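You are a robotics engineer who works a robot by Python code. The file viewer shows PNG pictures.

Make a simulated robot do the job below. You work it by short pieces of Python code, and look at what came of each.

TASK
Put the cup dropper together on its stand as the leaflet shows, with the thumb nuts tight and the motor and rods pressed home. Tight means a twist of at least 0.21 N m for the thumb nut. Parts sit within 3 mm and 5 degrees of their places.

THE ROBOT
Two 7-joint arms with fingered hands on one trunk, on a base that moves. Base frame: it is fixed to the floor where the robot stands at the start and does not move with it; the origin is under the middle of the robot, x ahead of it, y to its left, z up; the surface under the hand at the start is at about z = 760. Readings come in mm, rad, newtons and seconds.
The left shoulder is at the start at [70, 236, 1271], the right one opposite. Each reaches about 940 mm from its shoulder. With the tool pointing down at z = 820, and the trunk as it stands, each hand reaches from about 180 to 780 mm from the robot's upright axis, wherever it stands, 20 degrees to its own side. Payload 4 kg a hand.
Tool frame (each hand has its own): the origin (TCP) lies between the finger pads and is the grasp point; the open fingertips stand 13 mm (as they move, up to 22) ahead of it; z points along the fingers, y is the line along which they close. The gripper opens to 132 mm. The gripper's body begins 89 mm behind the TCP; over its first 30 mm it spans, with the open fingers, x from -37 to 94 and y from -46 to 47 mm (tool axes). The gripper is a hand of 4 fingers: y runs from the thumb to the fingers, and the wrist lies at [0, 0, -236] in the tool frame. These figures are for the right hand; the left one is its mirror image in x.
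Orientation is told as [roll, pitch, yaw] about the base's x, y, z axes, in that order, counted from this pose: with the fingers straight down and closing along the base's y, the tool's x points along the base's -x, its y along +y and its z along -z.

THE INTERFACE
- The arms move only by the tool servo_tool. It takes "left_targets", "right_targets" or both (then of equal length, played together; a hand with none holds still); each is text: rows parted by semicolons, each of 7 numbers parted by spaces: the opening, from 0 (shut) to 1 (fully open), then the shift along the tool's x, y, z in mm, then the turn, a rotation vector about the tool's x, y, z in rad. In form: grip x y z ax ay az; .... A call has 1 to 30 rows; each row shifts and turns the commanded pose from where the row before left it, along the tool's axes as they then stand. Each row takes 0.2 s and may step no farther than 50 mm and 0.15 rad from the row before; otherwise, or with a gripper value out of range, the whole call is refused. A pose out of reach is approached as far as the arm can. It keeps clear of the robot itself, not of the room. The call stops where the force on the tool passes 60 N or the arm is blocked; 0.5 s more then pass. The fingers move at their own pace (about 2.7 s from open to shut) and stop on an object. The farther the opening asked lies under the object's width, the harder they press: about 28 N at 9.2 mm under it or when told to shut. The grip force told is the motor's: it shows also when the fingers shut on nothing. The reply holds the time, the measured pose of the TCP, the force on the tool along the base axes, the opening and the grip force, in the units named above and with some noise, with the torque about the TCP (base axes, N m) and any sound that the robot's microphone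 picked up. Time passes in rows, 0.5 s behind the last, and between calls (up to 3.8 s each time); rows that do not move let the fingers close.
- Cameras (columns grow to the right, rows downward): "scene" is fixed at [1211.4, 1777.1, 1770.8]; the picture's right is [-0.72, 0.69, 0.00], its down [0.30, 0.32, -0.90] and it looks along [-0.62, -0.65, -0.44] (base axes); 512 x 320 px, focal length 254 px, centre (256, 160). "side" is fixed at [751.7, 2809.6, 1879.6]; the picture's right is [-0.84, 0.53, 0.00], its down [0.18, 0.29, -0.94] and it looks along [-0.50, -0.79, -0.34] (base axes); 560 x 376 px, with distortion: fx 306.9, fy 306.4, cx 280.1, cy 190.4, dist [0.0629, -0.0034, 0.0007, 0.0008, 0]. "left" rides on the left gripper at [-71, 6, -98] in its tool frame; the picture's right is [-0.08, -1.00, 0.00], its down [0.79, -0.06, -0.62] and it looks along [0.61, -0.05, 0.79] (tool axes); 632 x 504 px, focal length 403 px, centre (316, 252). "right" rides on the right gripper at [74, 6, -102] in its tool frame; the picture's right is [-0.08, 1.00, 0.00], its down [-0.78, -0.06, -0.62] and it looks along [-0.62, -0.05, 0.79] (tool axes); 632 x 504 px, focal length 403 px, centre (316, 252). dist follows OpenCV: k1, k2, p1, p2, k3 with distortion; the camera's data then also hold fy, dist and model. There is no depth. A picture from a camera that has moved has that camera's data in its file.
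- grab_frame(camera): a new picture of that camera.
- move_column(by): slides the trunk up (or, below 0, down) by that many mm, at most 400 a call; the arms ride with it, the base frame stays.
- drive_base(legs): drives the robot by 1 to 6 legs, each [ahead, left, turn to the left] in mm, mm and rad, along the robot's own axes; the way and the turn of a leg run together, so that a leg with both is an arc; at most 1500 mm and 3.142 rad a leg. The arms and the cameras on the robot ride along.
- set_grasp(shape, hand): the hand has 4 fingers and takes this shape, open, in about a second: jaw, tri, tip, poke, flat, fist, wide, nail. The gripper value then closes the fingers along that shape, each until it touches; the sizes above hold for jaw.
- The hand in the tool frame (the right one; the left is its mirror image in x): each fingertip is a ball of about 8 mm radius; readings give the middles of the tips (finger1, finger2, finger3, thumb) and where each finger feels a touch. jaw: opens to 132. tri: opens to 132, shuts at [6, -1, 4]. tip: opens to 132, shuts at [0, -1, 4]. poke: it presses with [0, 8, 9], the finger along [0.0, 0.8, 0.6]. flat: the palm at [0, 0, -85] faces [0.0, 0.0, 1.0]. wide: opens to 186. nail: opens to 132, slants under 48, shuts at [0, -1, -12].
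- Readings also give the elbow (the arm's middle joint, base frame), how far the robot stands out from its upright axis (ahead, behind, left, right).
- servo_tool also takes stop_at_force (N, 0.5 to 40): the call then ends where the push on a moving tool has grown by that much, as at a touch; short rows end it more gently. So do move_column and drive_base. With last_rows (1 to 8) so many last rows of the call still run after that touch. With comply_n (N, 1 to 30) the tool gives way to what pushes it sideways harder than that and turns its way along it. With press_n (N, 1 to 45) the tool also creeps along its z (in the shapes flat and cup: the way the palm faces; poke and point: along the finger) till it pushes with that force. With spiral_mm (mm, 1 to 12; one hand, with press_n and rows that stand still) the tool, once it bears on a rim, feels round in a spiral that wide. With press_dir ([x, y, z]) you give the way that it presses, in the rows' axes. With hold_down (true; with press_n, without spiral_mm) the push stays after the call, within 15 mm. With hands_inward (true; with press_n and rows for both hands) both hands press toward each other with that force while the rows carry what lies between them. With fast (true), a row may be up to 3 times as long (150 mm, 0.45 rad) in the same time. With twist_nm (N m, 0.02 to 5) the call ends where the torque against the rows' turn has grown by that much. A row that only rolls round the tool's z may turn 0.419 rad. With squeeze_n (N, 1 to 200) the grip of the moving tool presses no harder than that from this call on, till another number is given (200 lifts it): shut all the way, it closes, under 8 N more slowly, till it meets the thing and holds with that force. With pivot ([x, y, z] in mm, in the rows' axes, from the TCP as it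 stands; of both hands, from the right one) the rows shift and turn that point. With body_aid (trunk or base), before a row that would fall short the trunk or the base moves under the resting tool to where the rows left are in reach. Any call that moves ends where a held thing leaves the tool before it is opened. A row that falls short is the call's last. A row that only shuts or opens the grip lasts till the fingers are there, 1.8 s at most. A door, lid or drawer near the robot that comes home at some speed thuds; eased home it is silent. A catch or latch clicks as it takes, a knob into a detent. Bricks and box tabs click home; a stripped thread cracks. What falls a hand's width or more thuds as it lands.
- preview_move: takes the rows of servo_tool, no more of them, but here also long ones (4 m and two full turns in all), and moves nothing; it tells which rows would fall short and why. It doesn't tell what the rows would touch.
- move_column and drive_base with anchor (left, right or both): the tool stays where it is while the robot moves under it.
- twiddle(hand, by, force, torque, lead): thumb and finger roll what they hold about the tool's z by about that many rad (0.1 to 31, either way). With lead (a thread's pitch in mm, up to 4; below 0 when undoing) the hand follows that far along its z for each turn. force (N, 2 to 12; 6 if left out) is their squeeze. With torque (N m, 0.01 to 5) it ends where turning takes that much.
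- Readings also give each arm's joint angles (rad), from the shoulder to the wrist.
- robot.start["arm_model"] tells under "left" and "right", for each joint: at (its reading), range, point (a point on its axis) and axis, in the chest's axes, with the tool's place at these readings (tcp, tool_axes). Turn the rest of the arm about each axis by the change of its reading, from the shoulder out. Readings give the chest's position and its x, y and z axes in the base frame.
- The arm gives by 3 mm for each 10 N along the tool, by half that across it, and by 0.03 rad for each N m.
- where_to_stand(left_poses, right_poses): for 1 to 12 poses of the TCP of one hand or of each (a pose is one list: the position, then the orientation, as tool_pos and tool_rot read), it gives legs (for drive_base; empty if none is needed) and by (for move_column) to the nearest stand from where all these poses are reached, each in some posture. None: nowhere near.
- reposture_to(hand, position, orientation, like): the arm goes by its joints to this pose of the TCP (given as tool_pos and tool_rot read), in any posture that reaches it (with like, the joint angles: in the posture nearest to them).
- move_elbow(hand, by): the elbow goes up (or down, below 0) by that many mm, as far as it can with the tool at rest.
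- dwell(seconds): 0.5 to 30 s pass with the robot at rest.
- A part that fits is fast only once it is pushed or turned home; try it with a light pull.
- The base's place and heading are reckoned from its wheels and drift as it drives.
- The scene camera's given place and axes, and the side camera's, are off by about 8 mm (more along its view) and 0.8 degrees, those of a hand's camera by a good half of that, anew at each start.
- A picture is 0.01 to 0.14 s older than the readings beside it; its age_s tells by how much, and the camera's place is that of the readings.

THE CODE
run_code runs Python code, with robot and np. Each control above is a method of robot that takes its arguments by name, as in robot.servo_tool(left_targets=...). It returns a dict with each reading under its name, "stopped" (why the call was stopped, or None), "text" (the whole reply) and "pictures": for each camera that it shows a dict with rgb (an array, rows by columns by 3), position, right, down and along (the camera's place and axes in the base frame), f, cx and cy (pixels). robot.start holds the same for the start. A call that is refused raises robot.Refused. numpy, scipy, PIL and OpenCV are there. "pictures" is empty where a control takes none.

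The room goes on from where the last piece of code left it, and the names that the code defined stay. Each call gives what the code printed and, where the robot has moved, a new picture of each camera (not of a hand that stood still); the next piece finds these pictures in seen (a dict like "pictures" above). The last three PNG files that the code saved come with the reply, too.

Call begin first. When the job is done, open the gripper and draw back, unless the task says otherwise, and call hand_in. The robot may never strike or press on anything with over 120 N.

Request:
begin()

```text
The code runs in /workdir/runs/start0.
t: 0.0
left_tool_pos: [483.4, -43.1, 1120.7]
left_tool_rot: [0.001, 0.001, 0.0]
left_wrist_force: [1.4, 0.0, 0.7]
left_moment: [0.02, 0.01, -0.02]
left_gripper_width: 132.0
left_finger_force: 0.1
left_shape: jaw
left_fingertips: [[-22.9, 73.9, 4.6], [0.3, 74.2, 5.4], [22.9, 73.8, 5.6], [0.0, -75.7, 3.3]]
left_joint angles: [2.302, 0.031, -2.0, 1.648, -1.108, 0.696, -1.52]
left_elbow: [338.7, 217.7, 1496.9]
right_tool_pos: [458.7, -491.9, 1166.7]
right_tool_rot: [0.002, 0.002, 0.0]
right_wrist_force: [-0.3, 0.3, 0.9]
right_moment: [0.03, -0.03, 0.0]
right_gripper_width: 131.8
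right_finger_force: 0.0
right_shape: jaw
right_fingertips: [[22.9, 74.2, 5.2], [0.9, 74.2, 5.1], [-23.4, 74.4, 4.7], [0.0, -74.7, 4.2]]
right_joint angles: [-0.244, 2.323, 0.195, 1.709, -1.319, 0.696, 0.401]
right_elbow: [159.0, -483.9, 1497.0]
trunk travel left (down, up): [-750.0, 190.0]
robot x, y, heading: [0.1, 1.6, -0.002]
stands out: [584.0, 288.0, 303.0, 578.0]
chest position: [4.6, -2.1, 1270.9]
chest axes: [[1.0, 0.0, -0.0031], [0.0, 1.0, 0.0018], [0.0031, -0.0018, 1.0]]
at 0 s; pictures: scene, right, left, side
```

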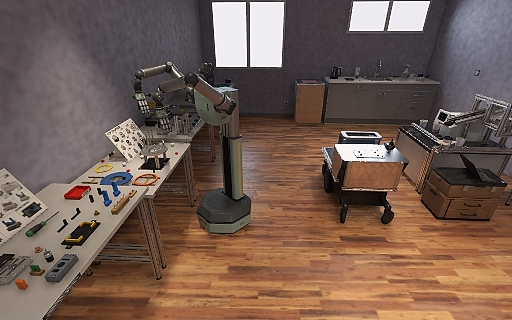

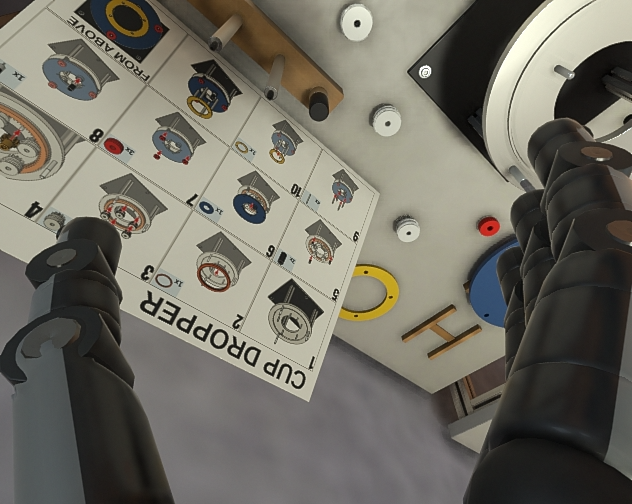

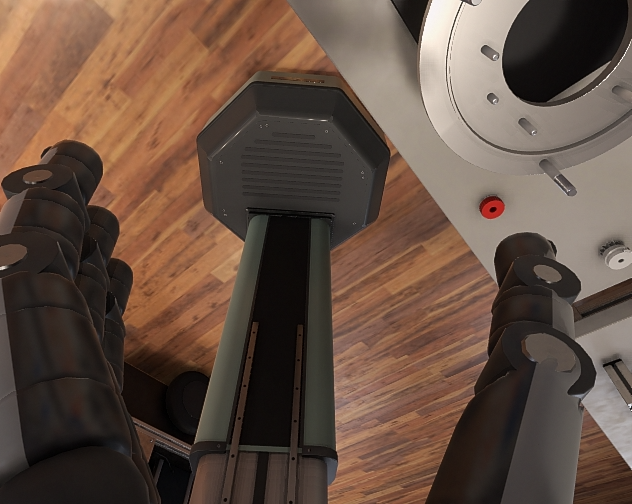

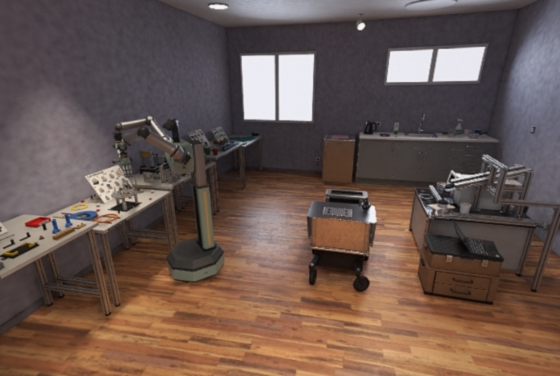

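```python
import os, json
from PIL import Image
print(os.getcwd())
for k,v in robot.start.items():
    if k!='pictures': print(k, ':', v if k!='text' else '')
for k,p in robot.start['pictures'].items():
    print(k, {a:b for a,b in p.items() if a!='rgb'}, p['rgb'].shape)
im=Image.fromarray(robot.start['pictures']['right']['rgb']).rotate(180).resize((1264,1008),Image.LANCZOS); im.save('r0.png')
im=Image.fromarray(robot.start['pictures']['scene']['rgb']).crop((40,60,260,260)).resize((1100,1000),Image.LANCZOS); im.save('s0.png')
im=Image.fromarray(robot.start['pictures']['side']['rgb']).crop((30,100,250,300)).resize((1100,1000),Image.LANCZOS); im.save('s1.png')
print([m for m in dir(robot) if not m.startswith('_')])
```

```text
/workdir/runs/start0
stopped : None
text : 
t : 0.0
left_tool_pos : [483.4, -43.1, 1120.7]
left_tool_rot : [0.001, 0.001, 0.0]
left_wrist_force : [1.4, 0.0, 0.7]
left_moment : [0.02, 0.01, -0.02]
left_gripper_width : 132.0
left_finger_force : 0.1
left_shape : jaw
left_fingertips : [[-22.9, 73.9, 4.6], [0.3, 74.2, 5.4], [22.9, 73.8, 5.6], [0.0, -75.7, 3.3]]
left_joint angles : [2.302, 0.031, -2.0, 1.648, -1.108, 0.696, -1.52]
left_elbow : [338.7, 217.7, 1496.9]
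right_tool_pos : [458.7, -491.9, 1166.7]
right_tool_rot : [0.002, 0.002, 0.0]
right_wrist_force : [-0.3, 0.3, 0.9]
right_moment : [0.03, -0.03, 0.0]
right_gripper_width : 131.8
right_finger_force : 0.0
right_shape : jaw
right_fingertips : [[22.9, 74.2, 5.2], [0.9, 74.2, 5.1], [-23.4, 74.4, 4.7], [0.0, -74.7, 4.2]]
right_joint angles : [-0.244, 2.323, 0.195, 1.709, -1.319, 0.696, 0.401]
right_elbow : [159.0, -483.9, 1497.0]
trunk travel left (down, up) : [-750.0, 190.0]
robot x, y, heading : [0.1, 1.6, -0.002]
stands out : [584.0, 288.0, 303.0, 578.0]
chest position : [4.6, -2.1, 1270.9]
chest axes : [[1.0, 0.0, -0.0031], [0.0, 1.0, 0.0018], [0.0031, -0.0018, 1.0]]
arm_model : {'left': {'at': [2.30174, 0.03176, -1.99945, 1.64846, -1.10863, 0.69569, -1.51948], 'range': [[-1.15192, 2.96706], [-0.40143, 2.56563], [-2.56563, 2.56563], [0.03491, 2.51327], [-1.46608, 1.46608], [-2.00713, 2.00713], [-3.00197, 3.00197]], 'point': [[66.0, 164.6, 0.2], [66.0, 237.8, 0.1], [143.4, 241.2, 69.8], [333.2, 220.7, 223.6], [424.8, -35.3, 148.9], [475.4, -38.0, 89.0], [475.7, -38.1, 34.0]], 'axis': [[0.0, -1.0, 0.0018], [-0.6699, 0.0013, 0.7425], [-0.7421, -0.0329, -0.6695], [0.5995, 0.4142, -0.6849], [-0.7631, 0.0377, -0.6452], [0.0512, 0.9987, -0.0023], [-0.0053, 0.0026, 1.0]], 'slides': [False, False, False, False, False, False, False], 'tcp': [476.6, -38.6, -147.4], 'tool_axes': [[-1.0, 0.0, -0.0053], [0.0, 1.0, -0.0026], [0.0053, -0.0026, -1.0]]}, 'right': {'at': [-0.24382, 2.32234, 0.19565, 1.7085, -1.31947, 0.69639, 0.40177], 'range': [[-1.15192, 2.96706], [-0.40143, 2.56563], [-2.56563, 2.56563], [0.03491, 2.51327], [-1.46608, 1.46608], [-2.00713, 2.00713], [-3.00197, 3.00197]], 'point': [[66.0, -160.0, 0.8], [66.0, -233.2, 0.9], [83.0, -309.2, 70.1], [153.5, -482.4, 228.7], [430.3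, -439.7, 196.7], [450.3, -486.2, 136.8], [450.6, -486.3, 81.8]], 'axis': [[0.0, -1.0, 0.0018], [-0.9712, 0.0004, 0.2383], [0.1627, -0.7294, 0.6644], [-0.018, 0.6711, 0.7412], [0.2965, -0.7043, 0.645], [0.9204, 0.391, 0.0038], [0.0053, -0.0027, -1.0]], 'slides': [False, False, False, False, False, False, False], 'tcp': [451.6, -486.8, -99.6], 'tool_axes': [[-1.0, 0.0, -0.0053], [0.0, 1.0, -0.0027], [0.0053, -0.0027, -1.0]]}}
scene {'position': array([1211.4, 1777.1, 1770.8]), 'right': array([-0.725 ,  0.6887,  0.    ]), 'down': array([ 0.3047,  0.3208, -0.8968]), 'along': array([-0.6176, -0.6502, -0.4424]), 'f': 254.0, 'cx': 256.0, 'cy': 160.0, 'age_s': 0.035} (320, 512, 3)
right {'position': array([ 385.1, -484.2, 1267.9]), 'right': array([7.600e-02, 9.971e-01, 2.000e-04]), 'down': array([ 0.7861, -0.06  ,  0.6152]), 'along': array([ 0.6135, -0.0466, -0.7883]), 'f': 402.7, 'cx': 316.0, 'cy': 252.0, 'age_s': 0.037} (504, 632, 3)
left {'position': array([ 553.9,  -39. , 1217.4]), 'right': array([ 0.0773, -0.997 , -0.0013]), 'down': array([-0.7829, -0.0615,  0.619 ]), 'along': array([-0.6173, -0.0468, -0.7853]), 'f': 402.7, 'cx': 316.0, 'cy': 252.0, 'age_s': 0.03} (504, 632, 3)
side {'position': array([ 751.7, 2809.6, 1879.6]), 'right': array([-0.8449,  0.5349,  0.    ]), 'down': array([ 0.1823,  0.288 , -0.9401]), 'along': array([-0.5029, -0.7943, -0.3408]), 'f': 306.9, 'cx': 280.1, 'cy': 190.4, 'fy': 306.4, 'dist': array([ 0.0629, -0.0034,  0.0007,  0.0008,  0.    ]), 'model': 'radial', 'age_s': 0.023} (376, 560, 3)
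['Refused', 'start']
at 0 s; pictures: r0.png, s0.png, s1.png
```

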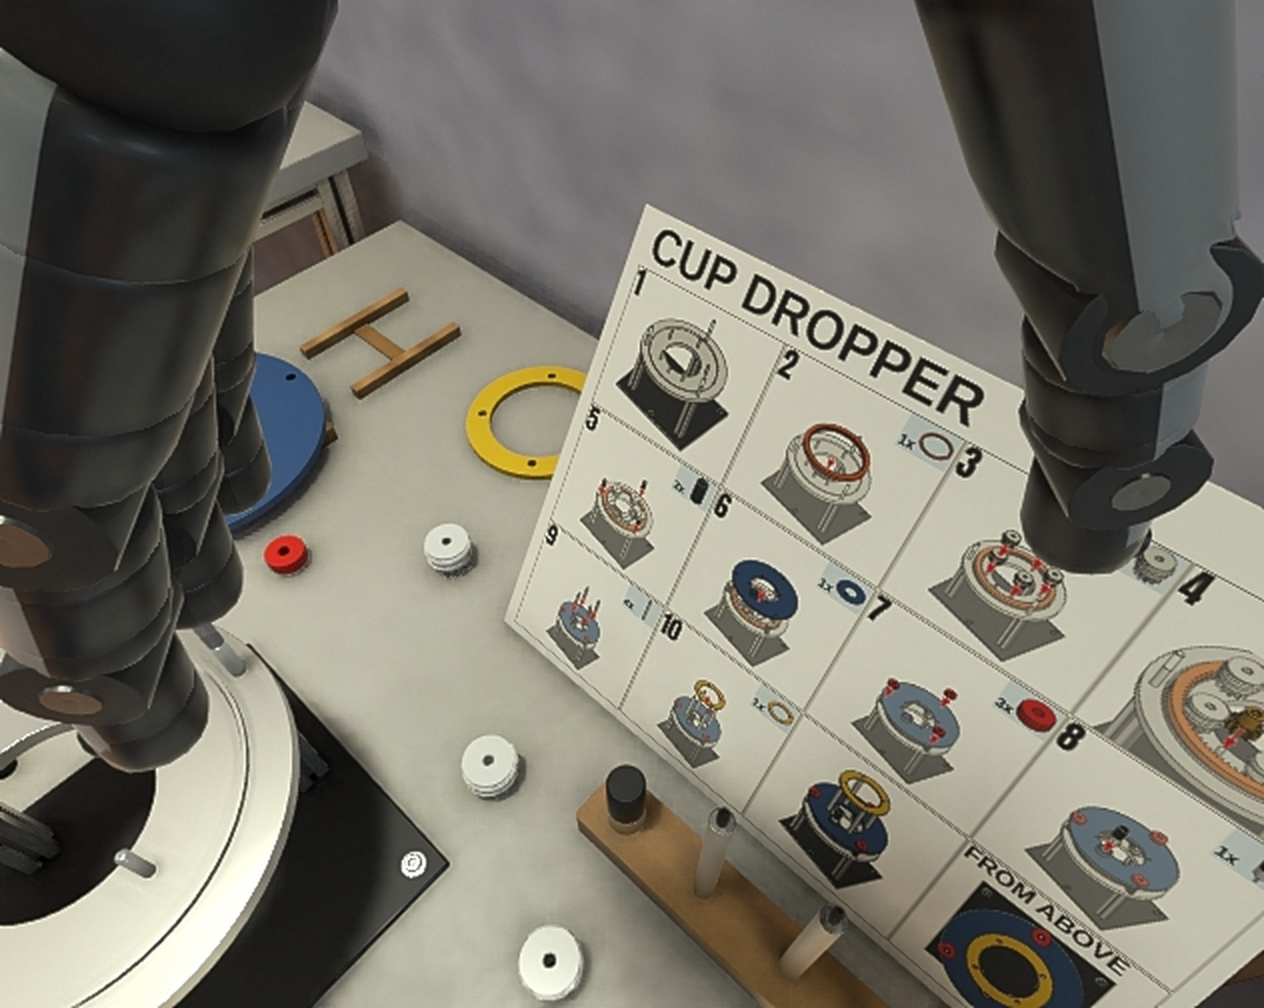

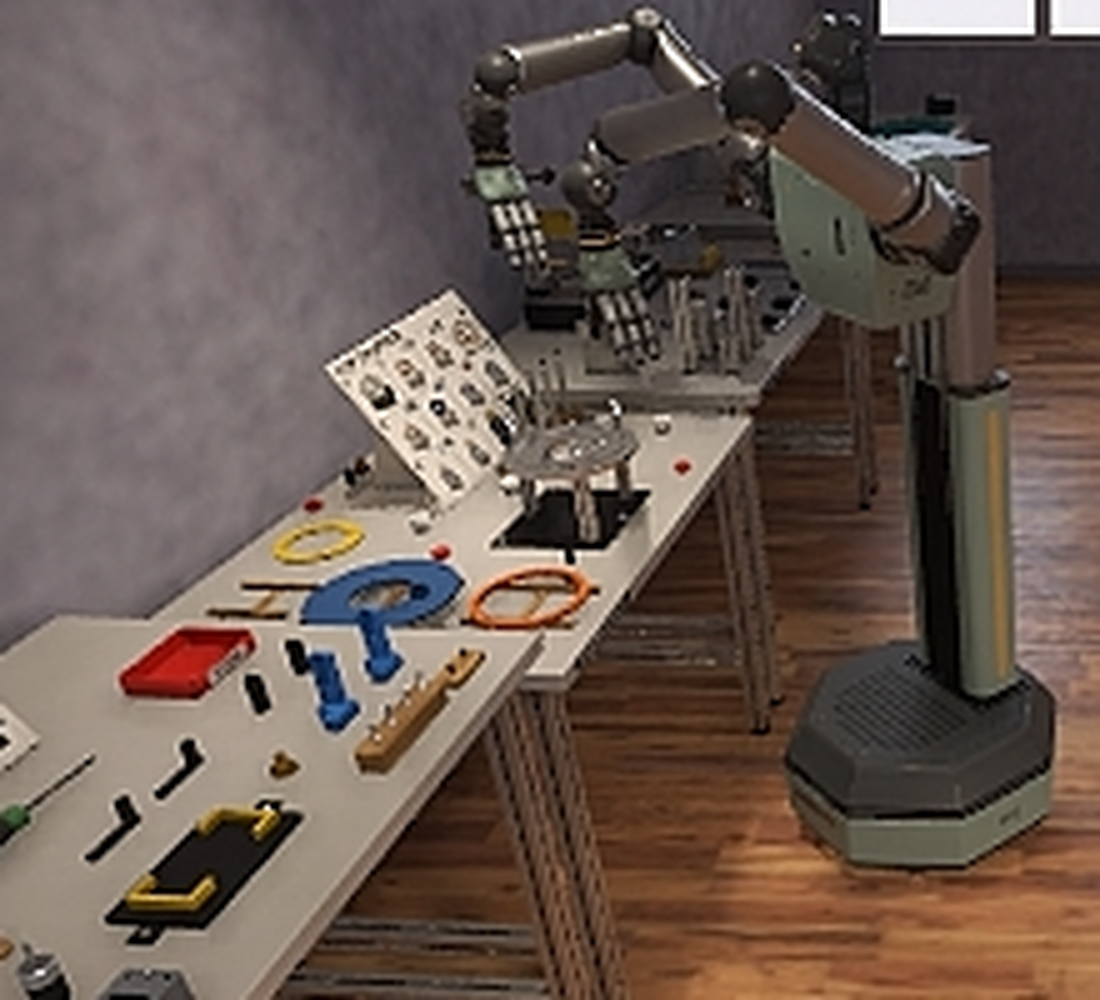

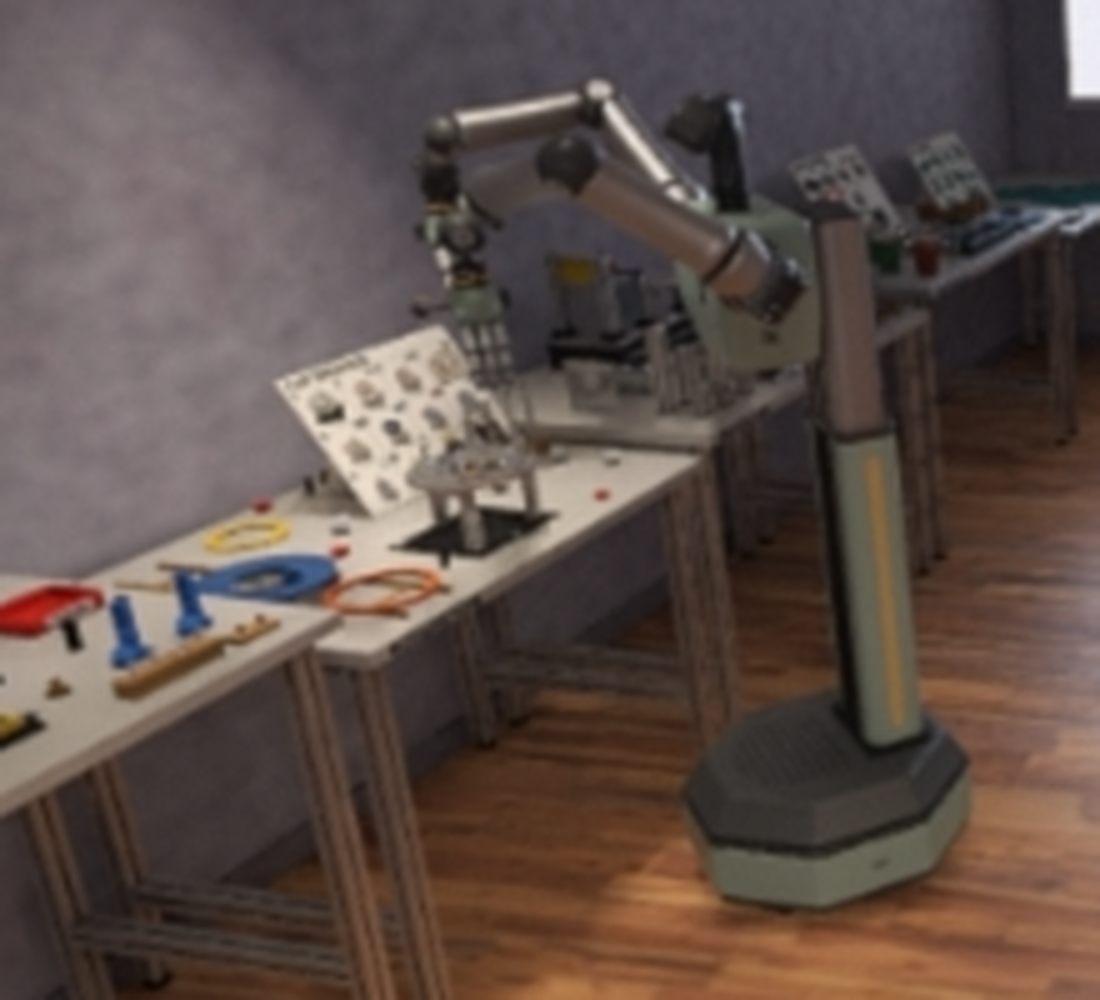

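```python
lib = r'''
import numpy as np, cv2, time, pickle
from PIL import Image, ImageDraw
from scipy.spatial.transform import Rotation as Rot
np.set_printoptions(precision=2, suppress=True, linewidth=160)
R0=np.diag([-1.,1.,-1.])
def rpy2R(r): return Rot.from_euler('xyz',r).as_matrix()@R0
def R2rpy(R): return Rot.from_matrix(R@R0).as_euler('xyz')
def ray(p,u,v):
    if 'dist' in p:
        K=np.array([[p['f'],0,p['cx']],[0,p['fy'],p['cy']],[0,0,1]])
        x,y=cv2.undistortPoints(np.array([[[u,v]]],float),K,p['dist'])[0,0]
    else: x,y=(u-p['cx'])/p['f'],(v-p['cy'])/p['f']
    d=p['along']+x*p['right']+y*p['down']
    return np.array(p['position'],float), d/np.linalg.norm(d)
def bp(p,u,v,z):
    o,d=ray(p,u,v); return o+d*(z-o[2])/d[2]
def proj(p,X):
    X=np.asarray(X,float)-p['position']
    z=X@p['along']
    return np.stack([p['cx']+p['f']*(X@p['right'])/z, p['cy']+p['f']*(X@p['down'])/z],-1)
def tri(obs):
    A=np.zeros((3,3));b=np.zeros(3);L=[]
    for p,u,v in obs:
        o,d=ray(p,u,v);M=np.eye(3)-np.outer(d,d);A+=M;b+=M@o;L.append((o,M))
    X=np.linalg.solve(A,b)
    return X,[round(float(np.linalg.norm(M@(X-o))),2) for o,M in L]
'''
open('lib.py','w').write(lib); exec(lib)
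P=robot.start['pictures']
r=P['right'];l=P['left'];s=P['scene']
for n,(u,v) in dict(cornerfar=(432,393),gearA=(407,229),gearB=(386,120),gearC=(356,22),nut=(488,226),yellow=(362,291),motor=(319,104),basecorner=(407,71),leafl=(379,193),H=(442,332)).items():
    print(n,bp(r,u,v,760))
for n,(u,v) in dict(edge1=(288,0),edge2=(495,280),nut=(491,207),gear=(617,255)).items(): print(n,bp(l,u,v,760))
for n,(u,v) in dict(c1=(191,143),c2=(154,195),orange=(146,179),blue=(117,179),yellow=(103,168),nutA=(102,161),nutB=(128,170),nutC=(176,153),stand=(154,163),gear=(172,145)).items(): print(n,bp(s,u,v,760))
print(tri([(r,310,402),(s,105.0,132.5)]))
```

```text
cornerfar [1192.5  -289.48  760.  ]
gearA [ 746.43 -371.85  760.  ]
gearB [ 574.44 -409.09  760.  ]
gearC [ 461.79 -445.56  760.  ]
nut [ 750.23 -249.15  760.  ]
yellow [ 871.82 -441.34  760.  ]
motor [ 547.9  -492.77  760.  ]
basecorner [ 517.4  -386.09  760.  ]
leafl [ 680.11 -415.87  760.  ]
H [ 990.17 -290.91  760.  ]
edge1 [502.11 -15.2  760.  ]
edge2 [ 161.44 -343.33  760.  ]
nut [ 288.45 -292.13  760.  ]
gear [ 223.07 -502.73  760.  ]
c1 [  15.34 -464.32  760.  ]
c2 [703.35 200.9  760.  ]
orange [654.24 -57.   760.  ]
blue [ 818.46 -213.    760.  ]
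yellow [ 843.52 -488.59  760.  ]
nutA [ 810.57 -640.35  760.  ]
nutB [ 703.05 -306.32  760.  ]
nutC [ 249.08 -342.71  760.  ]
stand [ 490.98 -282.41  760.  ]
gear [ 184.01 -550.84  760.  ]
(array([ 749.76, -518.54, 1044.71]), [1.88, 1.88])
at 0 s; pictures: none, as the robot has not moved
```

```python
lib2 = r'''
S={'last':robot.start}
GR={'left':1.0,'right':1.0}
def upd(r):
    if 'left_tool_pos' in r or 'right_tool_pos' in r: 
        d=dict(S['last']); d.update(r); S['last']=d
    return r
def pose(h):
    r=S['last']; return np.array(r[h+'_tool_pos'],float), rpy2R(r[h+'_tool_rot'])
def st(h,tag=''):
    r=S['last']
    print(tag,h,'t',r['t'],'pos',r[h+'_tool_pos'],'rot',r[h+'_tool_rot'],'F',r[h+'_wrist_force'],'M',r[h+'_moment'],'w',r[h+'_gripper_width'],'ff',r[h+'_finger_force'],'stop',r.get('stopped'))
def mkrows(p0,Ra,p1,Rb,g0,g1=None,step=40,astep=0.12,nmin=1):
    if g1 is None: g1=g0
    rv=Rot.from_matrix(Ra.T@Rb).as_rotvec()
    n=int(max(nmin,np.ceil(np.linalg.norm(p1-p0)/step),np.ceil(np.linalg.norm(rv)/astep)))
    rows=[];R=Ra
    for i in range(n):
        d=R.T@(p1-p0)/n
        rows.append([g0+(g1-g0)*(i+1)/n,*d,*(rv/n)])
        R=R@Rot.from_rotvec(rv/n).as_matrix()
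    return rows
def txt(rows): return '; '.join(' '.join('%.5f'%x for x in r) for r in rows)
def servo(h,rows,**kw):
    r=None
    for i in range(0,len(rows),30):
        r=upd(robot.servo_tool(**{h+'_targets':txt(rows[i:i+30])},**kw))
        GR[h]=rows[i:i+30][-1][0]
        if r['stopped']: print('STOPPED:',r['stopped']); break
    return r
def prev(h,p1,R1=None):
    p0,Ra=pose(h)
    if R1 is None: R1=Ra
    rows=mkrows(p0,Ra,np.array(p1,float),R1,GR[h],step=50,astep=0.15)[:30]
    r=robot.preview_move(**{h+'_targets':txt(rows)}); return r['text']
def goto(h,p1=None,R1=None,g=None,step=40,astep=0.12,hold=0,**kw):
    p0,Ra=pose(h)
    if p1 is None: p1=p0
    if R1 is None: R1=Ra
    if g is None: g=GR[h]
    rows=mkrows(p0,Ra,np.array(p1,float),R1,g,step=step,astep=astep)
    rows+=[[g,0,0,0,0,0,0]]*hold
    return servo(h,rows,**kw)
def rel(h,d,g=None,step=40,hold=0,**kw):
    p0,Ra=pose(h); d=np.array(d,float)
    if g is None: g=GR[h]
    n=int(max(1,np.ceil(np.linalg.norm(d)/step)))
    rows=[[g,*(Ra.T@d/n),0,0,0]]*n+[[g,0,0,0,0,0,0]]*hold
    return servo(h,rows,**kw)
def grip(h,g,n=1,**kw): return servo(h,[[g,0,0,0,0,0,0]]*n,**kw)
PIC={}
def snap(cam,name=None):
    r=robot.grab_frame(camera=cam); p=r['pictures'][cam]
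    if name: PIC[name]=p
    return p
def show(p,fn,box=None,k=2,flip=False,marks=None,grid=0):
    im=Image.fromarray(p['rgb'])
    if box is None: box=(0,0,im.width,im.height)
    box=[int(b) for b in box]
    im=im.crop(box); im=im.resize((int(im.width*k),int(im.height*k)),Image.BICUBIC)
    d=ImageDraw.Draw(im)
    if grid:
        for u in range((box[0]//grid+1)*grid,box[2],grid):
            x=(u-box[0])*k; d.line([(x,0),(x,8)],fill=(0,255,0)); d.text((x+2,8),str(u),fill=(0,255,0))
            for v in range((box[1]//grid+1)*grid,box[3],grid):
                y=(v-box[1])*k; d.point([(x,y),(x+1,y),(x-1,y),(x,y+1),(x,y-1)],fill=(0,255,0))
        for v in range((box[1]//grid+1)*grid,box[3],grid):
            y=(v-box[1])*k; d.line([(0,y),(8,y)],fill=(0,255,0)); d.text((10,y-5),str(v),fill=(0,255,0))
    if marks is not None:
        for u,v in marks:
            x,y=(u-box[0])*k,(v-box[1])*k; d.ellipse([x-1.5,y-1.5,x+1.5,y+1.5],fill=(255,0,255))
    if flip: im=im.rotate(180)
    im.save(fn); return im
def Rz(a): return Rot.from_rotvec([0,0,a]).as_matrix()
def Rd(yaw=0,pitch=0,roll=0): return rpy2R([roll,pitch,yaw])
CAMT={}
for h in ('left','right'):
    p=robot.start['pictures'][h]; p0=np.array(robot.start[h+'_tool_pos']); Ra=rpy2R(robot.start[h+'_tool_rot'])
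    CAMT[h]=(Ra.T@(p['position']-p0), Ra.T@np.stack([p['right'],p['down'],p['along']],1))
'''
open('lib2.py','w').write(lib2); exec(lib2)
print(CAMT)
r=upd(robot.set_grasp(shape='flat',hand='right')); print(r['text'])
show(snap('right'),'a.png',k=1,flip=True)
r=upd(robot.set_grasp(shape='fist',hand='right'))
show(snap('right'),'b.png',k=1,flip=True)
r=upd(robot.set_grasp(shape='wide',hand='right'))
show(snap('right'),'c.png',k=1,flip=True)
```

```text
{'left': (array([-70.4 ,   4.2 , -96.77]), array([[-0.08,  0.78,  0.62],
       [-1.  , -0.06, -0.05],
       [ 0.  , -0.62,  0.79]])), 'right': (array([  73.8 ,    7.9 , -101.04]), array([[-0.08, -0.78, -0.62],
       [ 1.  , -0.06, -0.05],
       [ 0.  , -0.62,  0.79]]))}
t: 0.9
left_tool_pos: [483.3, -42.9, 1121.0]
left_tool_rot: [0.001, 0.001, 0.0]
left_wrist_force: [-0.3, 0.3, -0.2]
left_moment: [0.0, -0.03, -0.02]
left_gripper_width: 132.0
left_finger_force: 0.2
left_shape: jaw
left_fingertips: [[-22.9, 73.9, 4.6], [0.3, 74.2, 5.4], [22.9, 73.8, 5.6], [0.0, -75.7, 3.3]]
left_joint angles: [2.302, 0.031, -2.0, 1.648, -1.11, 0.698, -1.52]
left_elbow: [338.6, 218.7, 1497.7]
right_tool_pos: [458.6, -491.7, 1166.5]
right_tool_rot: [0.002, 0.002, 0.0]
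right_wrist_force: [-0.3, -1.0, 0.3]
right_moment: [0.0, -0.02, 0.01]
right_gripper_width: 0.0
right_finger_force: 0.1
right_shape: flat
right_fingertips: [[22.8, 11.1, 14.9], [-0.3, 30.4, 16.2], [-23.1, 11.1, 14.3], [-0.7, 19.3, 2.7]]
right_joint angles: [-0.244, 2.323, 0.195, 1.709, -1.319, 0.698, 0.401]
right_elbow: [159.0, -483.9, 1497.0]
trunk travel left (down, up): [-750.0, 190.0]
robot x, y, heading: [0.1, 1.6, -0.002]
stands out: [584.0, 288.0, 303.0, 566.0]
chest position: [4.6, -2.1, 1270.9]
chest axes: [[1.0, 0.0, -0.0031], [0.0, 1.0, 0.0018], [0.0031, -0.0018, 1.0]]
at 3 s; pictures: scene, right, side, a.png, b.png, c.png
```

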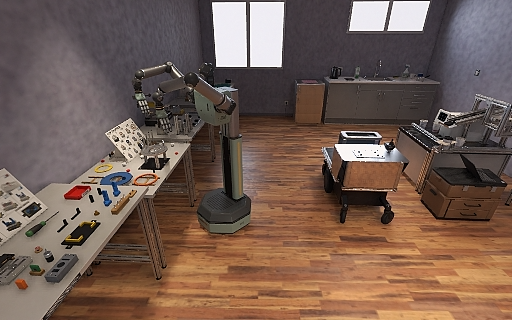

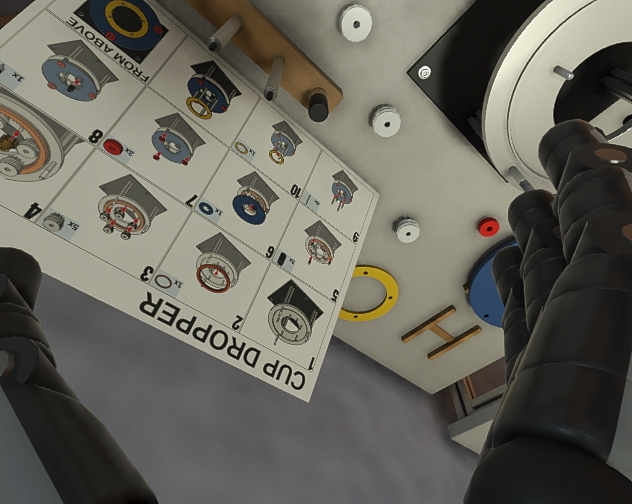

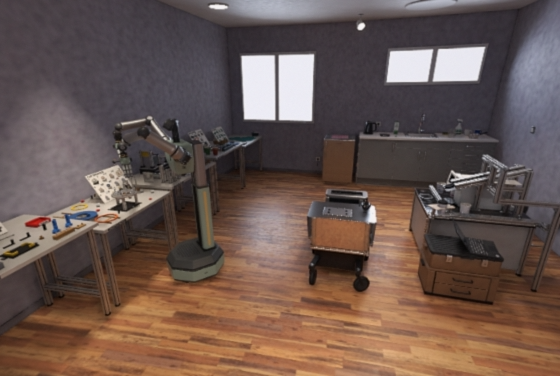

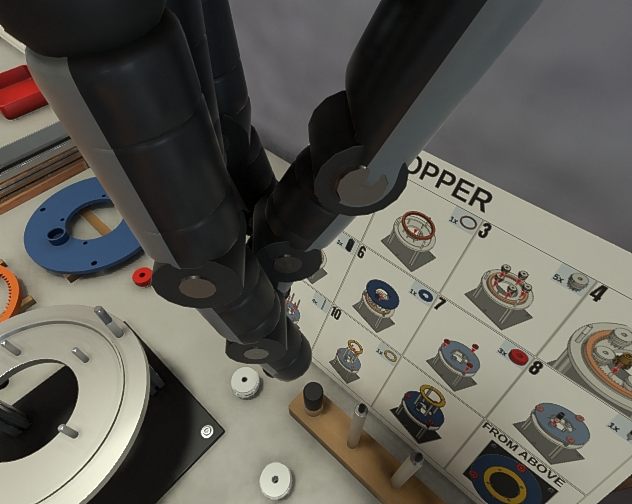

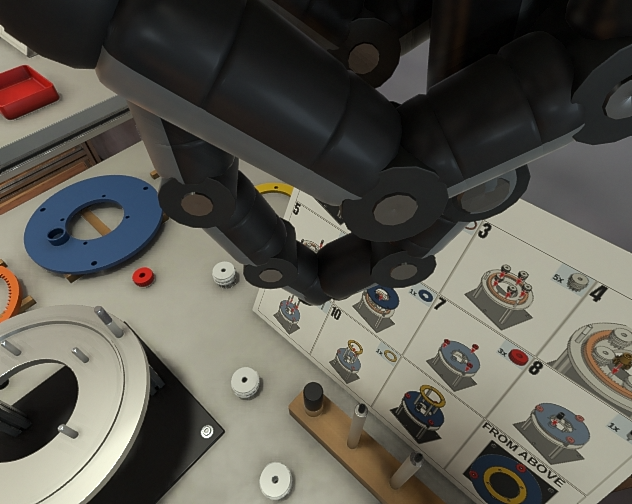

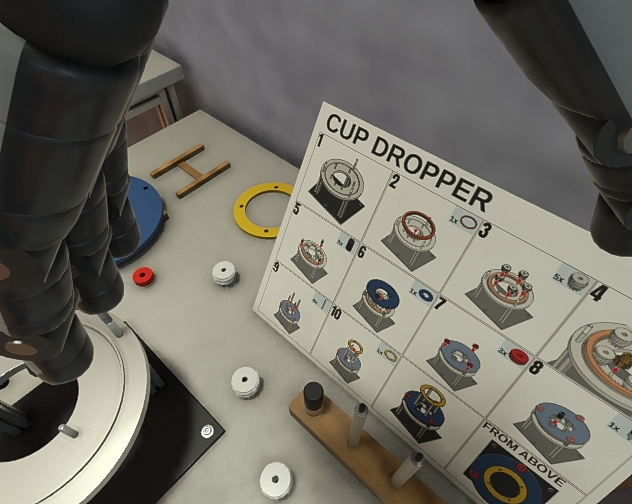

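```python
lib3=r'''
def campose(h,C,T,updir):
    # camera at C looking at T, picture 'down' as near to updir as possible
    C=np.array(C,float);al=np.array(T,float)-C;al/=np.linalg.norm(al)
    dn=np.array(updir,float);dn=dn-al*(dn@al);dn/=np.linalg.norm(dn)
    rt=np.cross(dn,al)
    Rc=np.stack([rt,dn,al],1)
    t,Rct=CAMT[h]
    U,_,Vt=np.linalg.svd(Rc@Rct.T);R=U@Vt
    return C-R@t,R
'''
open('lib3.py','w').write(lib3); exec(lib3)
GR['right']=1.0
p,R=campose('right',[365,-421,1070],[557,-619,905],[0,0,1])
print(p,R2rpy(R))
print(prev('right',p,R))
```

```text
[ 436.93 -498.2  1002.29] [-0.03 -0.37 -0.72]
every row is in reach
right fingertips at the last pose, as now bent (base frame): [[482.0, -409.0, 1000.0], [500.0, -421.0, 1010.0], [514.0, -438.0, 1015.0], [365.0, -568.0, 1020.0]]
at 3 s; pictures: scene, right, side
```

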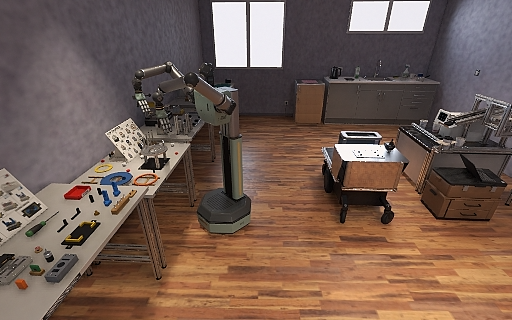

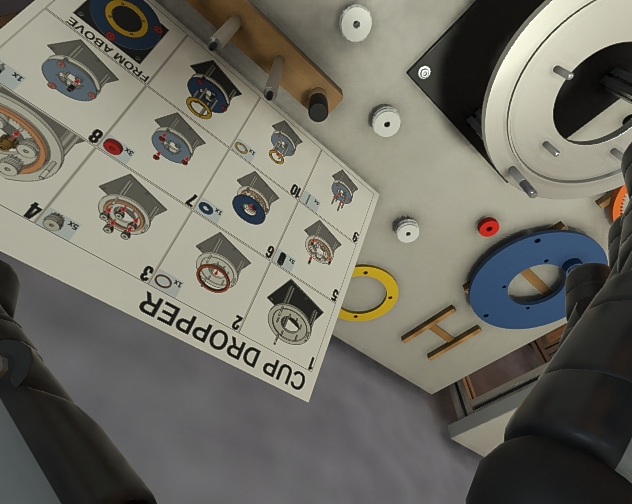

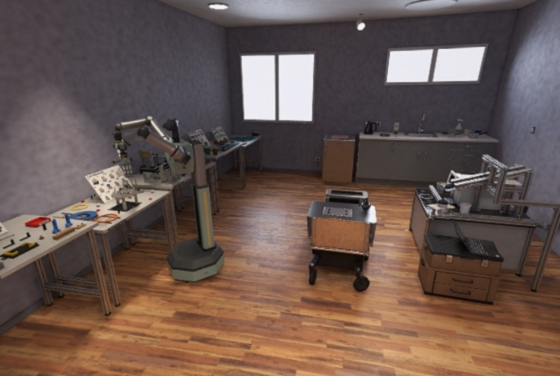

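```python
PIC['w0']=seen['right']
goto('right',p,R,hold=2); st('right')
show(snap('right','leaf0'),'a.png',k=2,flip=True)
```

```text
right t 5.5 pos [436.1, -497.9, 1002.6] rot [-0.031, -0.368, -0.72] F [0.0, 0.1, -0.8] M [0.01, -0.02, -0.02] w 184.7 ff 0.1 stop None
at 6 s; pictures: scene, right, side, a.png
```

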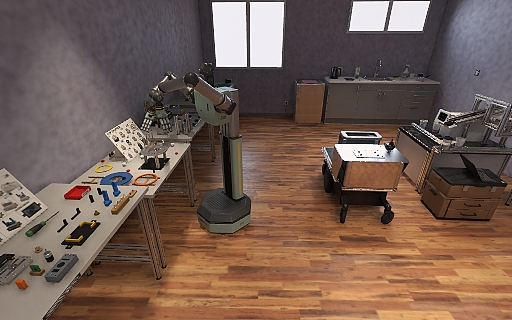

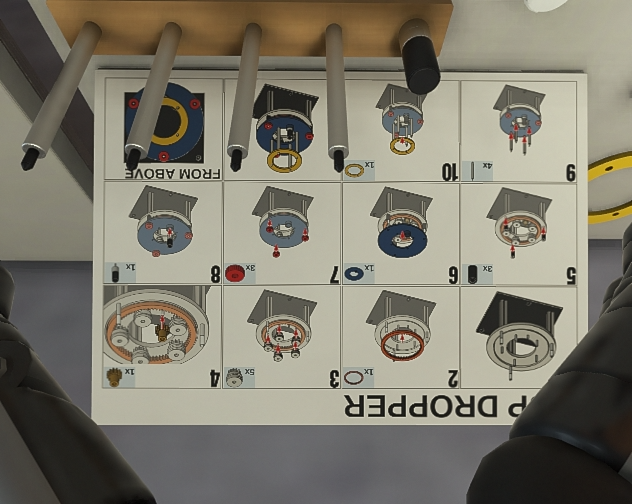

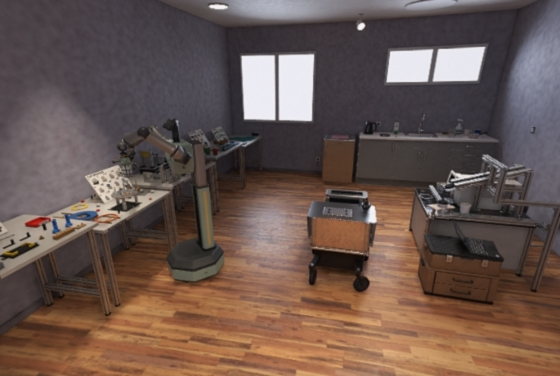

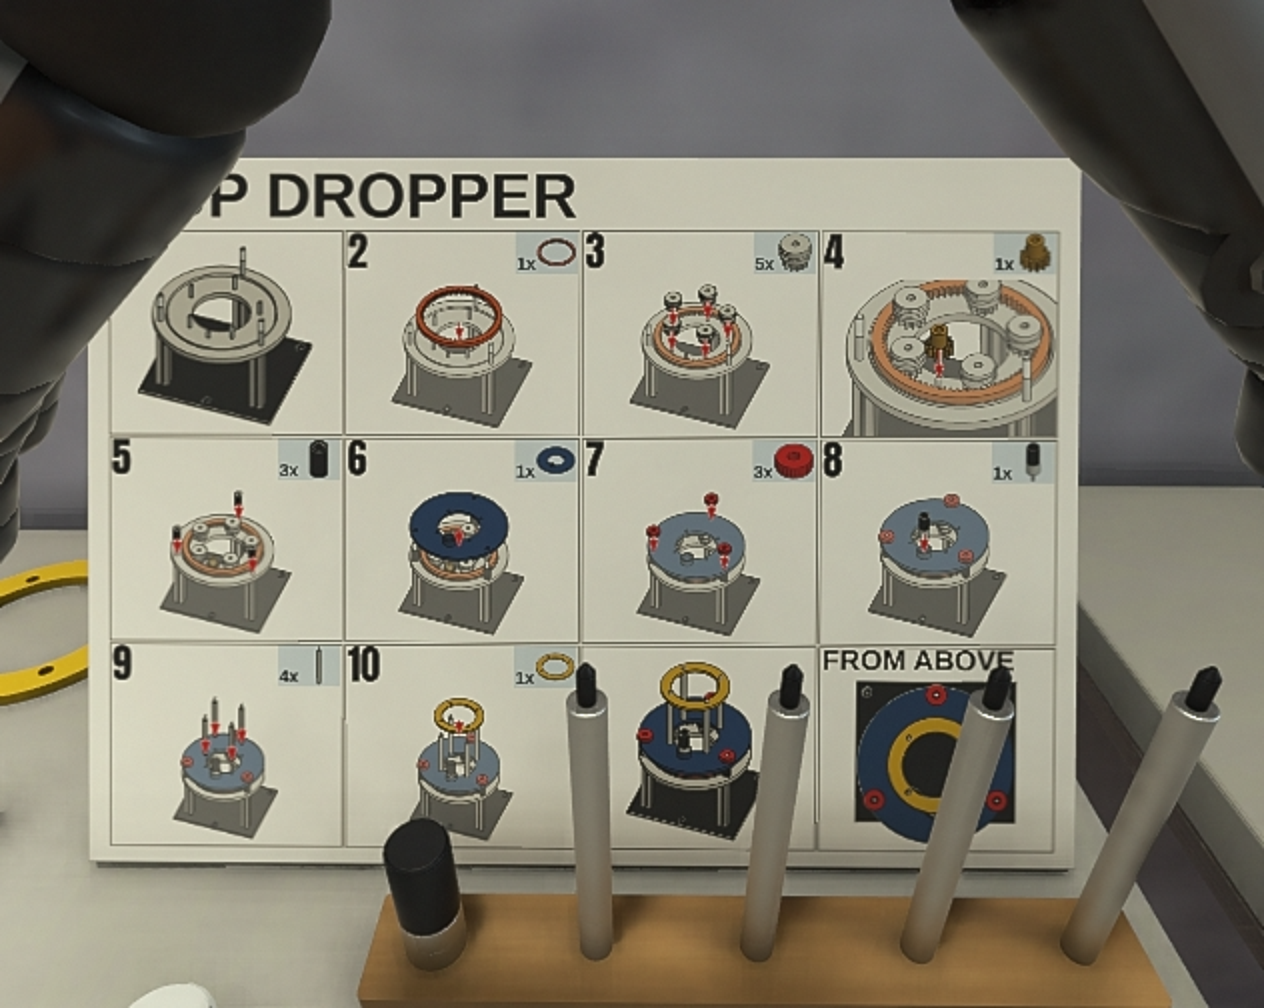

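```python
w0=PIC['w0'];lf=PIC['leaf0']
def fl(u,v,k=2): return (632-u/k,504-v/k)
A,e=tri([(w0,379,193),(lf,*fl(90,860))]);print('bl',A,e)
B,e=tri([(w0,140,312),(lf,*fl(575,176))]);print('R',B,e)
C,e=tri([(w0,25,207),(lf,*fl(820,232))]);print('34top',C,e)
D,e=tri([(w0,88,141),(lf,*fl(818,437))]);print('34bot',D,e)
E,e=tri([(w0,151,86),(lf,*fl(818,645))]);print('78bot',E,e)
F,e=tri([(w0,319,112),(lf,*fl(416,845))]);print('motor top',F,e)
G,e=tri([(w0,269,99),(lf,*fl(586,665))]);print('rod1 top',G,e)
n=np.cross(C-E,A-E);n/=np.linalg.norm(n);print(n)
def onplane(p,u,v,P0,n):
    o,d=ray(p,u,v);return o+d*((P0-o)@n)/(d@n)
for nm,uv in dict(tl=(90,158),tr=(1082,158),br=(1072,866),p4=(950,350),p3=(700,330),p1=(225,330)).items(): print(nm,onplane(lf,*fl(*uv),E,n))
```

```text
bl [ 674.46 -416.01  768.71] [0.28, 0.28]
R [ 635.65 -663.61 1014.56] [2.67, 2.67]
34top [ 538.91 -721.08  996.4 ] [6.09, 6.09]
34bot [ 516.75 -697.85  919.37] [3.93, 3.93]
78bot [ 486.89 -656.72  849.75] [1.45, 1.45]
motor top [ 528.94 -491.51  842.77] [0.27, 0.27]
rod1 top [ 488.9  -531.78  918.6 ] [0.41, 0.41]
[-0.6   0.63  0.49]
tl [ 770.05 -521.94 1022.28]
tr [ 477.06 -800.21 1022.8 ]
br [ 377.86 -698.13  769.79]
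p4 [ 488.65 -736.82  955.21]
p3 [ 565.28 -669.39  961.99]
p1 [ 706.65 -534.88  961.41]
at 6 s; pictures: none, as the robot has not moved
```

```python
LN=n.copy();LP=E.copy()
def leafview(T,dist,name):
    T=np.array(T,float); nn=np.array([-0.56,0.585,0.587]); nn/=np.linalg.norm(nn)
    p,R=campose('right',T+nn*dist,T,[0,0,1])
    tips=[p+R@np.array(t) for t in ([40,110,-5],[-40,110,-5],[0,-112,-5],[-40,0,-100])]
    print(p,[round((t-LP)@LN) for t in tips],[round(t[2]) for t in tips])
    if min((t-LP)@LN for t in tips)<30: print('too near');return
    goto('right',p,R,hold=2); st('right')
    return snap('right',name)
show(leafview([515,-705,945],190,'leaf1'),'a.png',k=2.5,flip=True,box=(60,40,580,440))
show(leafview([660,-565,945],190,'leaf2'),'b.png',k=2.5,flip=True,box=(60,40,580,440))
```

```text
[ 475.65 -666.93  979.78] [102, 46, 61, 107] [971, 993, 987, 1087]
 right t 7.2 pos [473.2, -665.8, 979.8] rot [-0.015, -0.278, -0.728] F [0.1, -1.1, -0.3] M [0.02, 0.01, 0.0] w 184.7 ff 0.0 stop None
[ 620.65 -526.93  979.78] [104, 48, 63, 109] [971, 993, 987, 1087]
 right t 10.0 pos [622.1, -527.4, 977.2] rot [-0.025, -0.278, -0.727] F [0.4, 0.4, 0.2] M [0.02, 0.03, 0.01] w 184.7 ff 0.0 stop None
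at 10 s; pictures: scene, right, side, a.png, b.png
```

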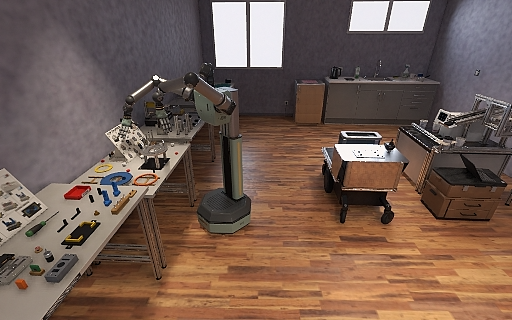

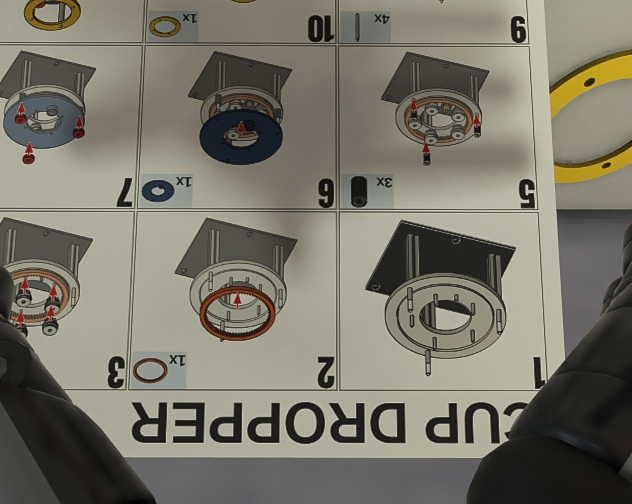

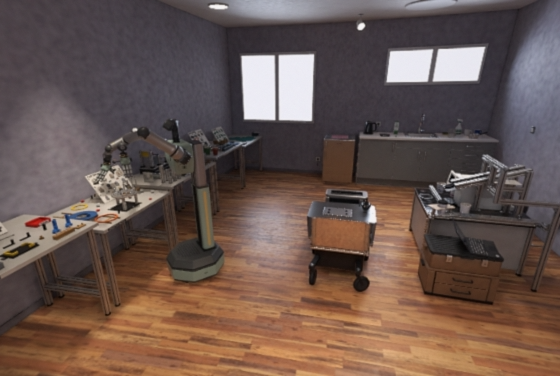

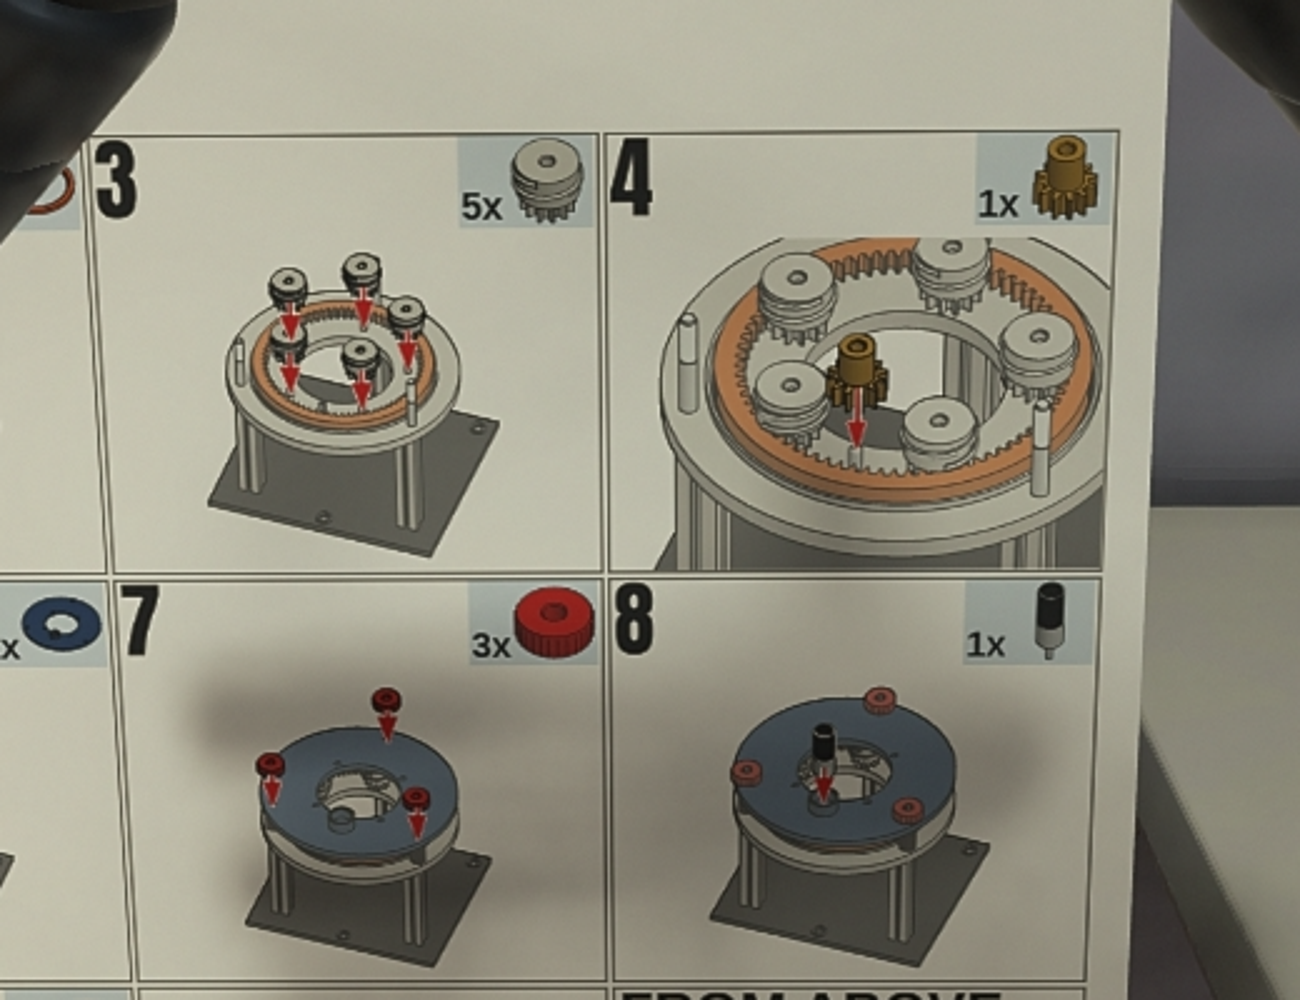

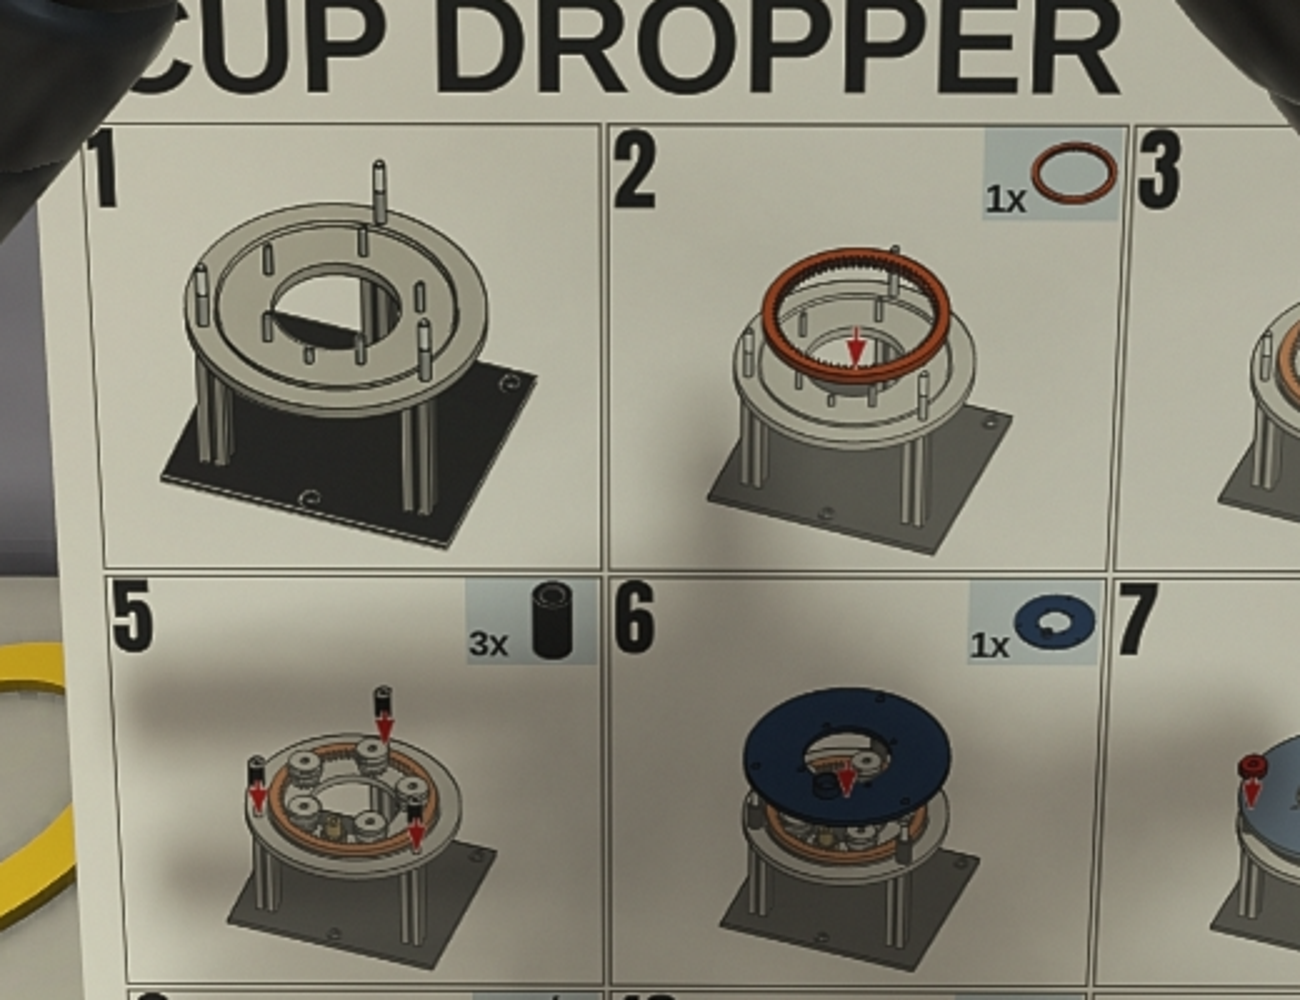

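```python
rel('right',[-60,60,120]); st('right')
goto('right',[400,-330,1200],Rd(0)); st('right')
goto('left',[430,120,1200],Rd(0)); st('left')
r=upd(robot.set_grasp(shape='wide',hand='left'))
r=upd(robot.drive_base(legs=[[0,0,-0.812],[0,150,0]])); print(r['text'])
```

```text
right t 11.9 pos [565.8, -468.5, 1099.5] rot [-0.024, -0.277, -0.725] F [0.8, 0.0, -1.3] M [0.01, 0.01, 0.0] w 184.7 ff 0.0 stop None
 right t 13.9 pos [397.7, -327.4, 1199.6] rot [-0.003, -0.004, 0.0] F [-0.3, 0.3, 0.6] M [0.01, -0.02, -0.02] w 184.7 ff 0.1 stop None
 left t 15.4 pos [431.0, 122.6, 1200.3] rot [-0.003, 0.0, 0.001] F [0.1, 0.0, 0.1] M [-0.01, 0.0, -0.05] w 132.0 ff 0.1 stop None
t: 20.2
left_tool_pos: [494.7, -122.7, 1200.0]
left_tool_rot: [0.0, 0.001, -0.805]
left_wrist_force: [-0.3, 0.5, -0.1]
left_moment: [-0.02, 0.02, -0.01]
left_gripper_width: 184.5
left_finger_force: 0.1
left_shape: wide
left_fingertips: [[-22.4, 101.3, -12.6], [-0.3, 101.1, -11.6], [22.0, 101.3, -11.7], [0.9, -101.7, -15.4]]
left_joint angles: [2.564, 0.476, -2.028, 2.009, -1.246, 0.799, -1.682]
left_elbow: [551.0, 175.7, 1532.2]
right_tool_pos: [147.6, -409.2, 1200.1]
right_tool_rot: [-0.004, -0.004, -0.809]
right_wrist_force: [0.1, -0.4, -0.6]
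right_moment: [0.01, -0.01, 0.02]
right_gripper_width: 184.7
right_finger_force: 0.1
right_shape: wide
right_fingertips: [[22.6, 102.1, -12.4], [-0.1, 101.5, -11.1], [-23.3, 103.4, -13.4], [-0.6, -101.6, -16.2]]
right_joint angles: [-0.115, 2.368, 0.494, 2.147, -1.281, 0.796, 0.958]
right_elbow: [-141.9, -312.4, 1523.8]
trunk travel left (down, up): [-750.0, 190.0]
robot x, y, heading: [109.3, 103.4, -0.806]
stands out: [532.0, 288.0, 446.0, 550.0]
chest position: [111.6, 102.0, 1270.6]
chest axes: [[0.6913, -0.7226, -0.0026], [0.7226, 0.6913, -0.0008], [0.0024, -0.0013, 1.0]]
at 20 s; pictures: scene, right, left, side
```

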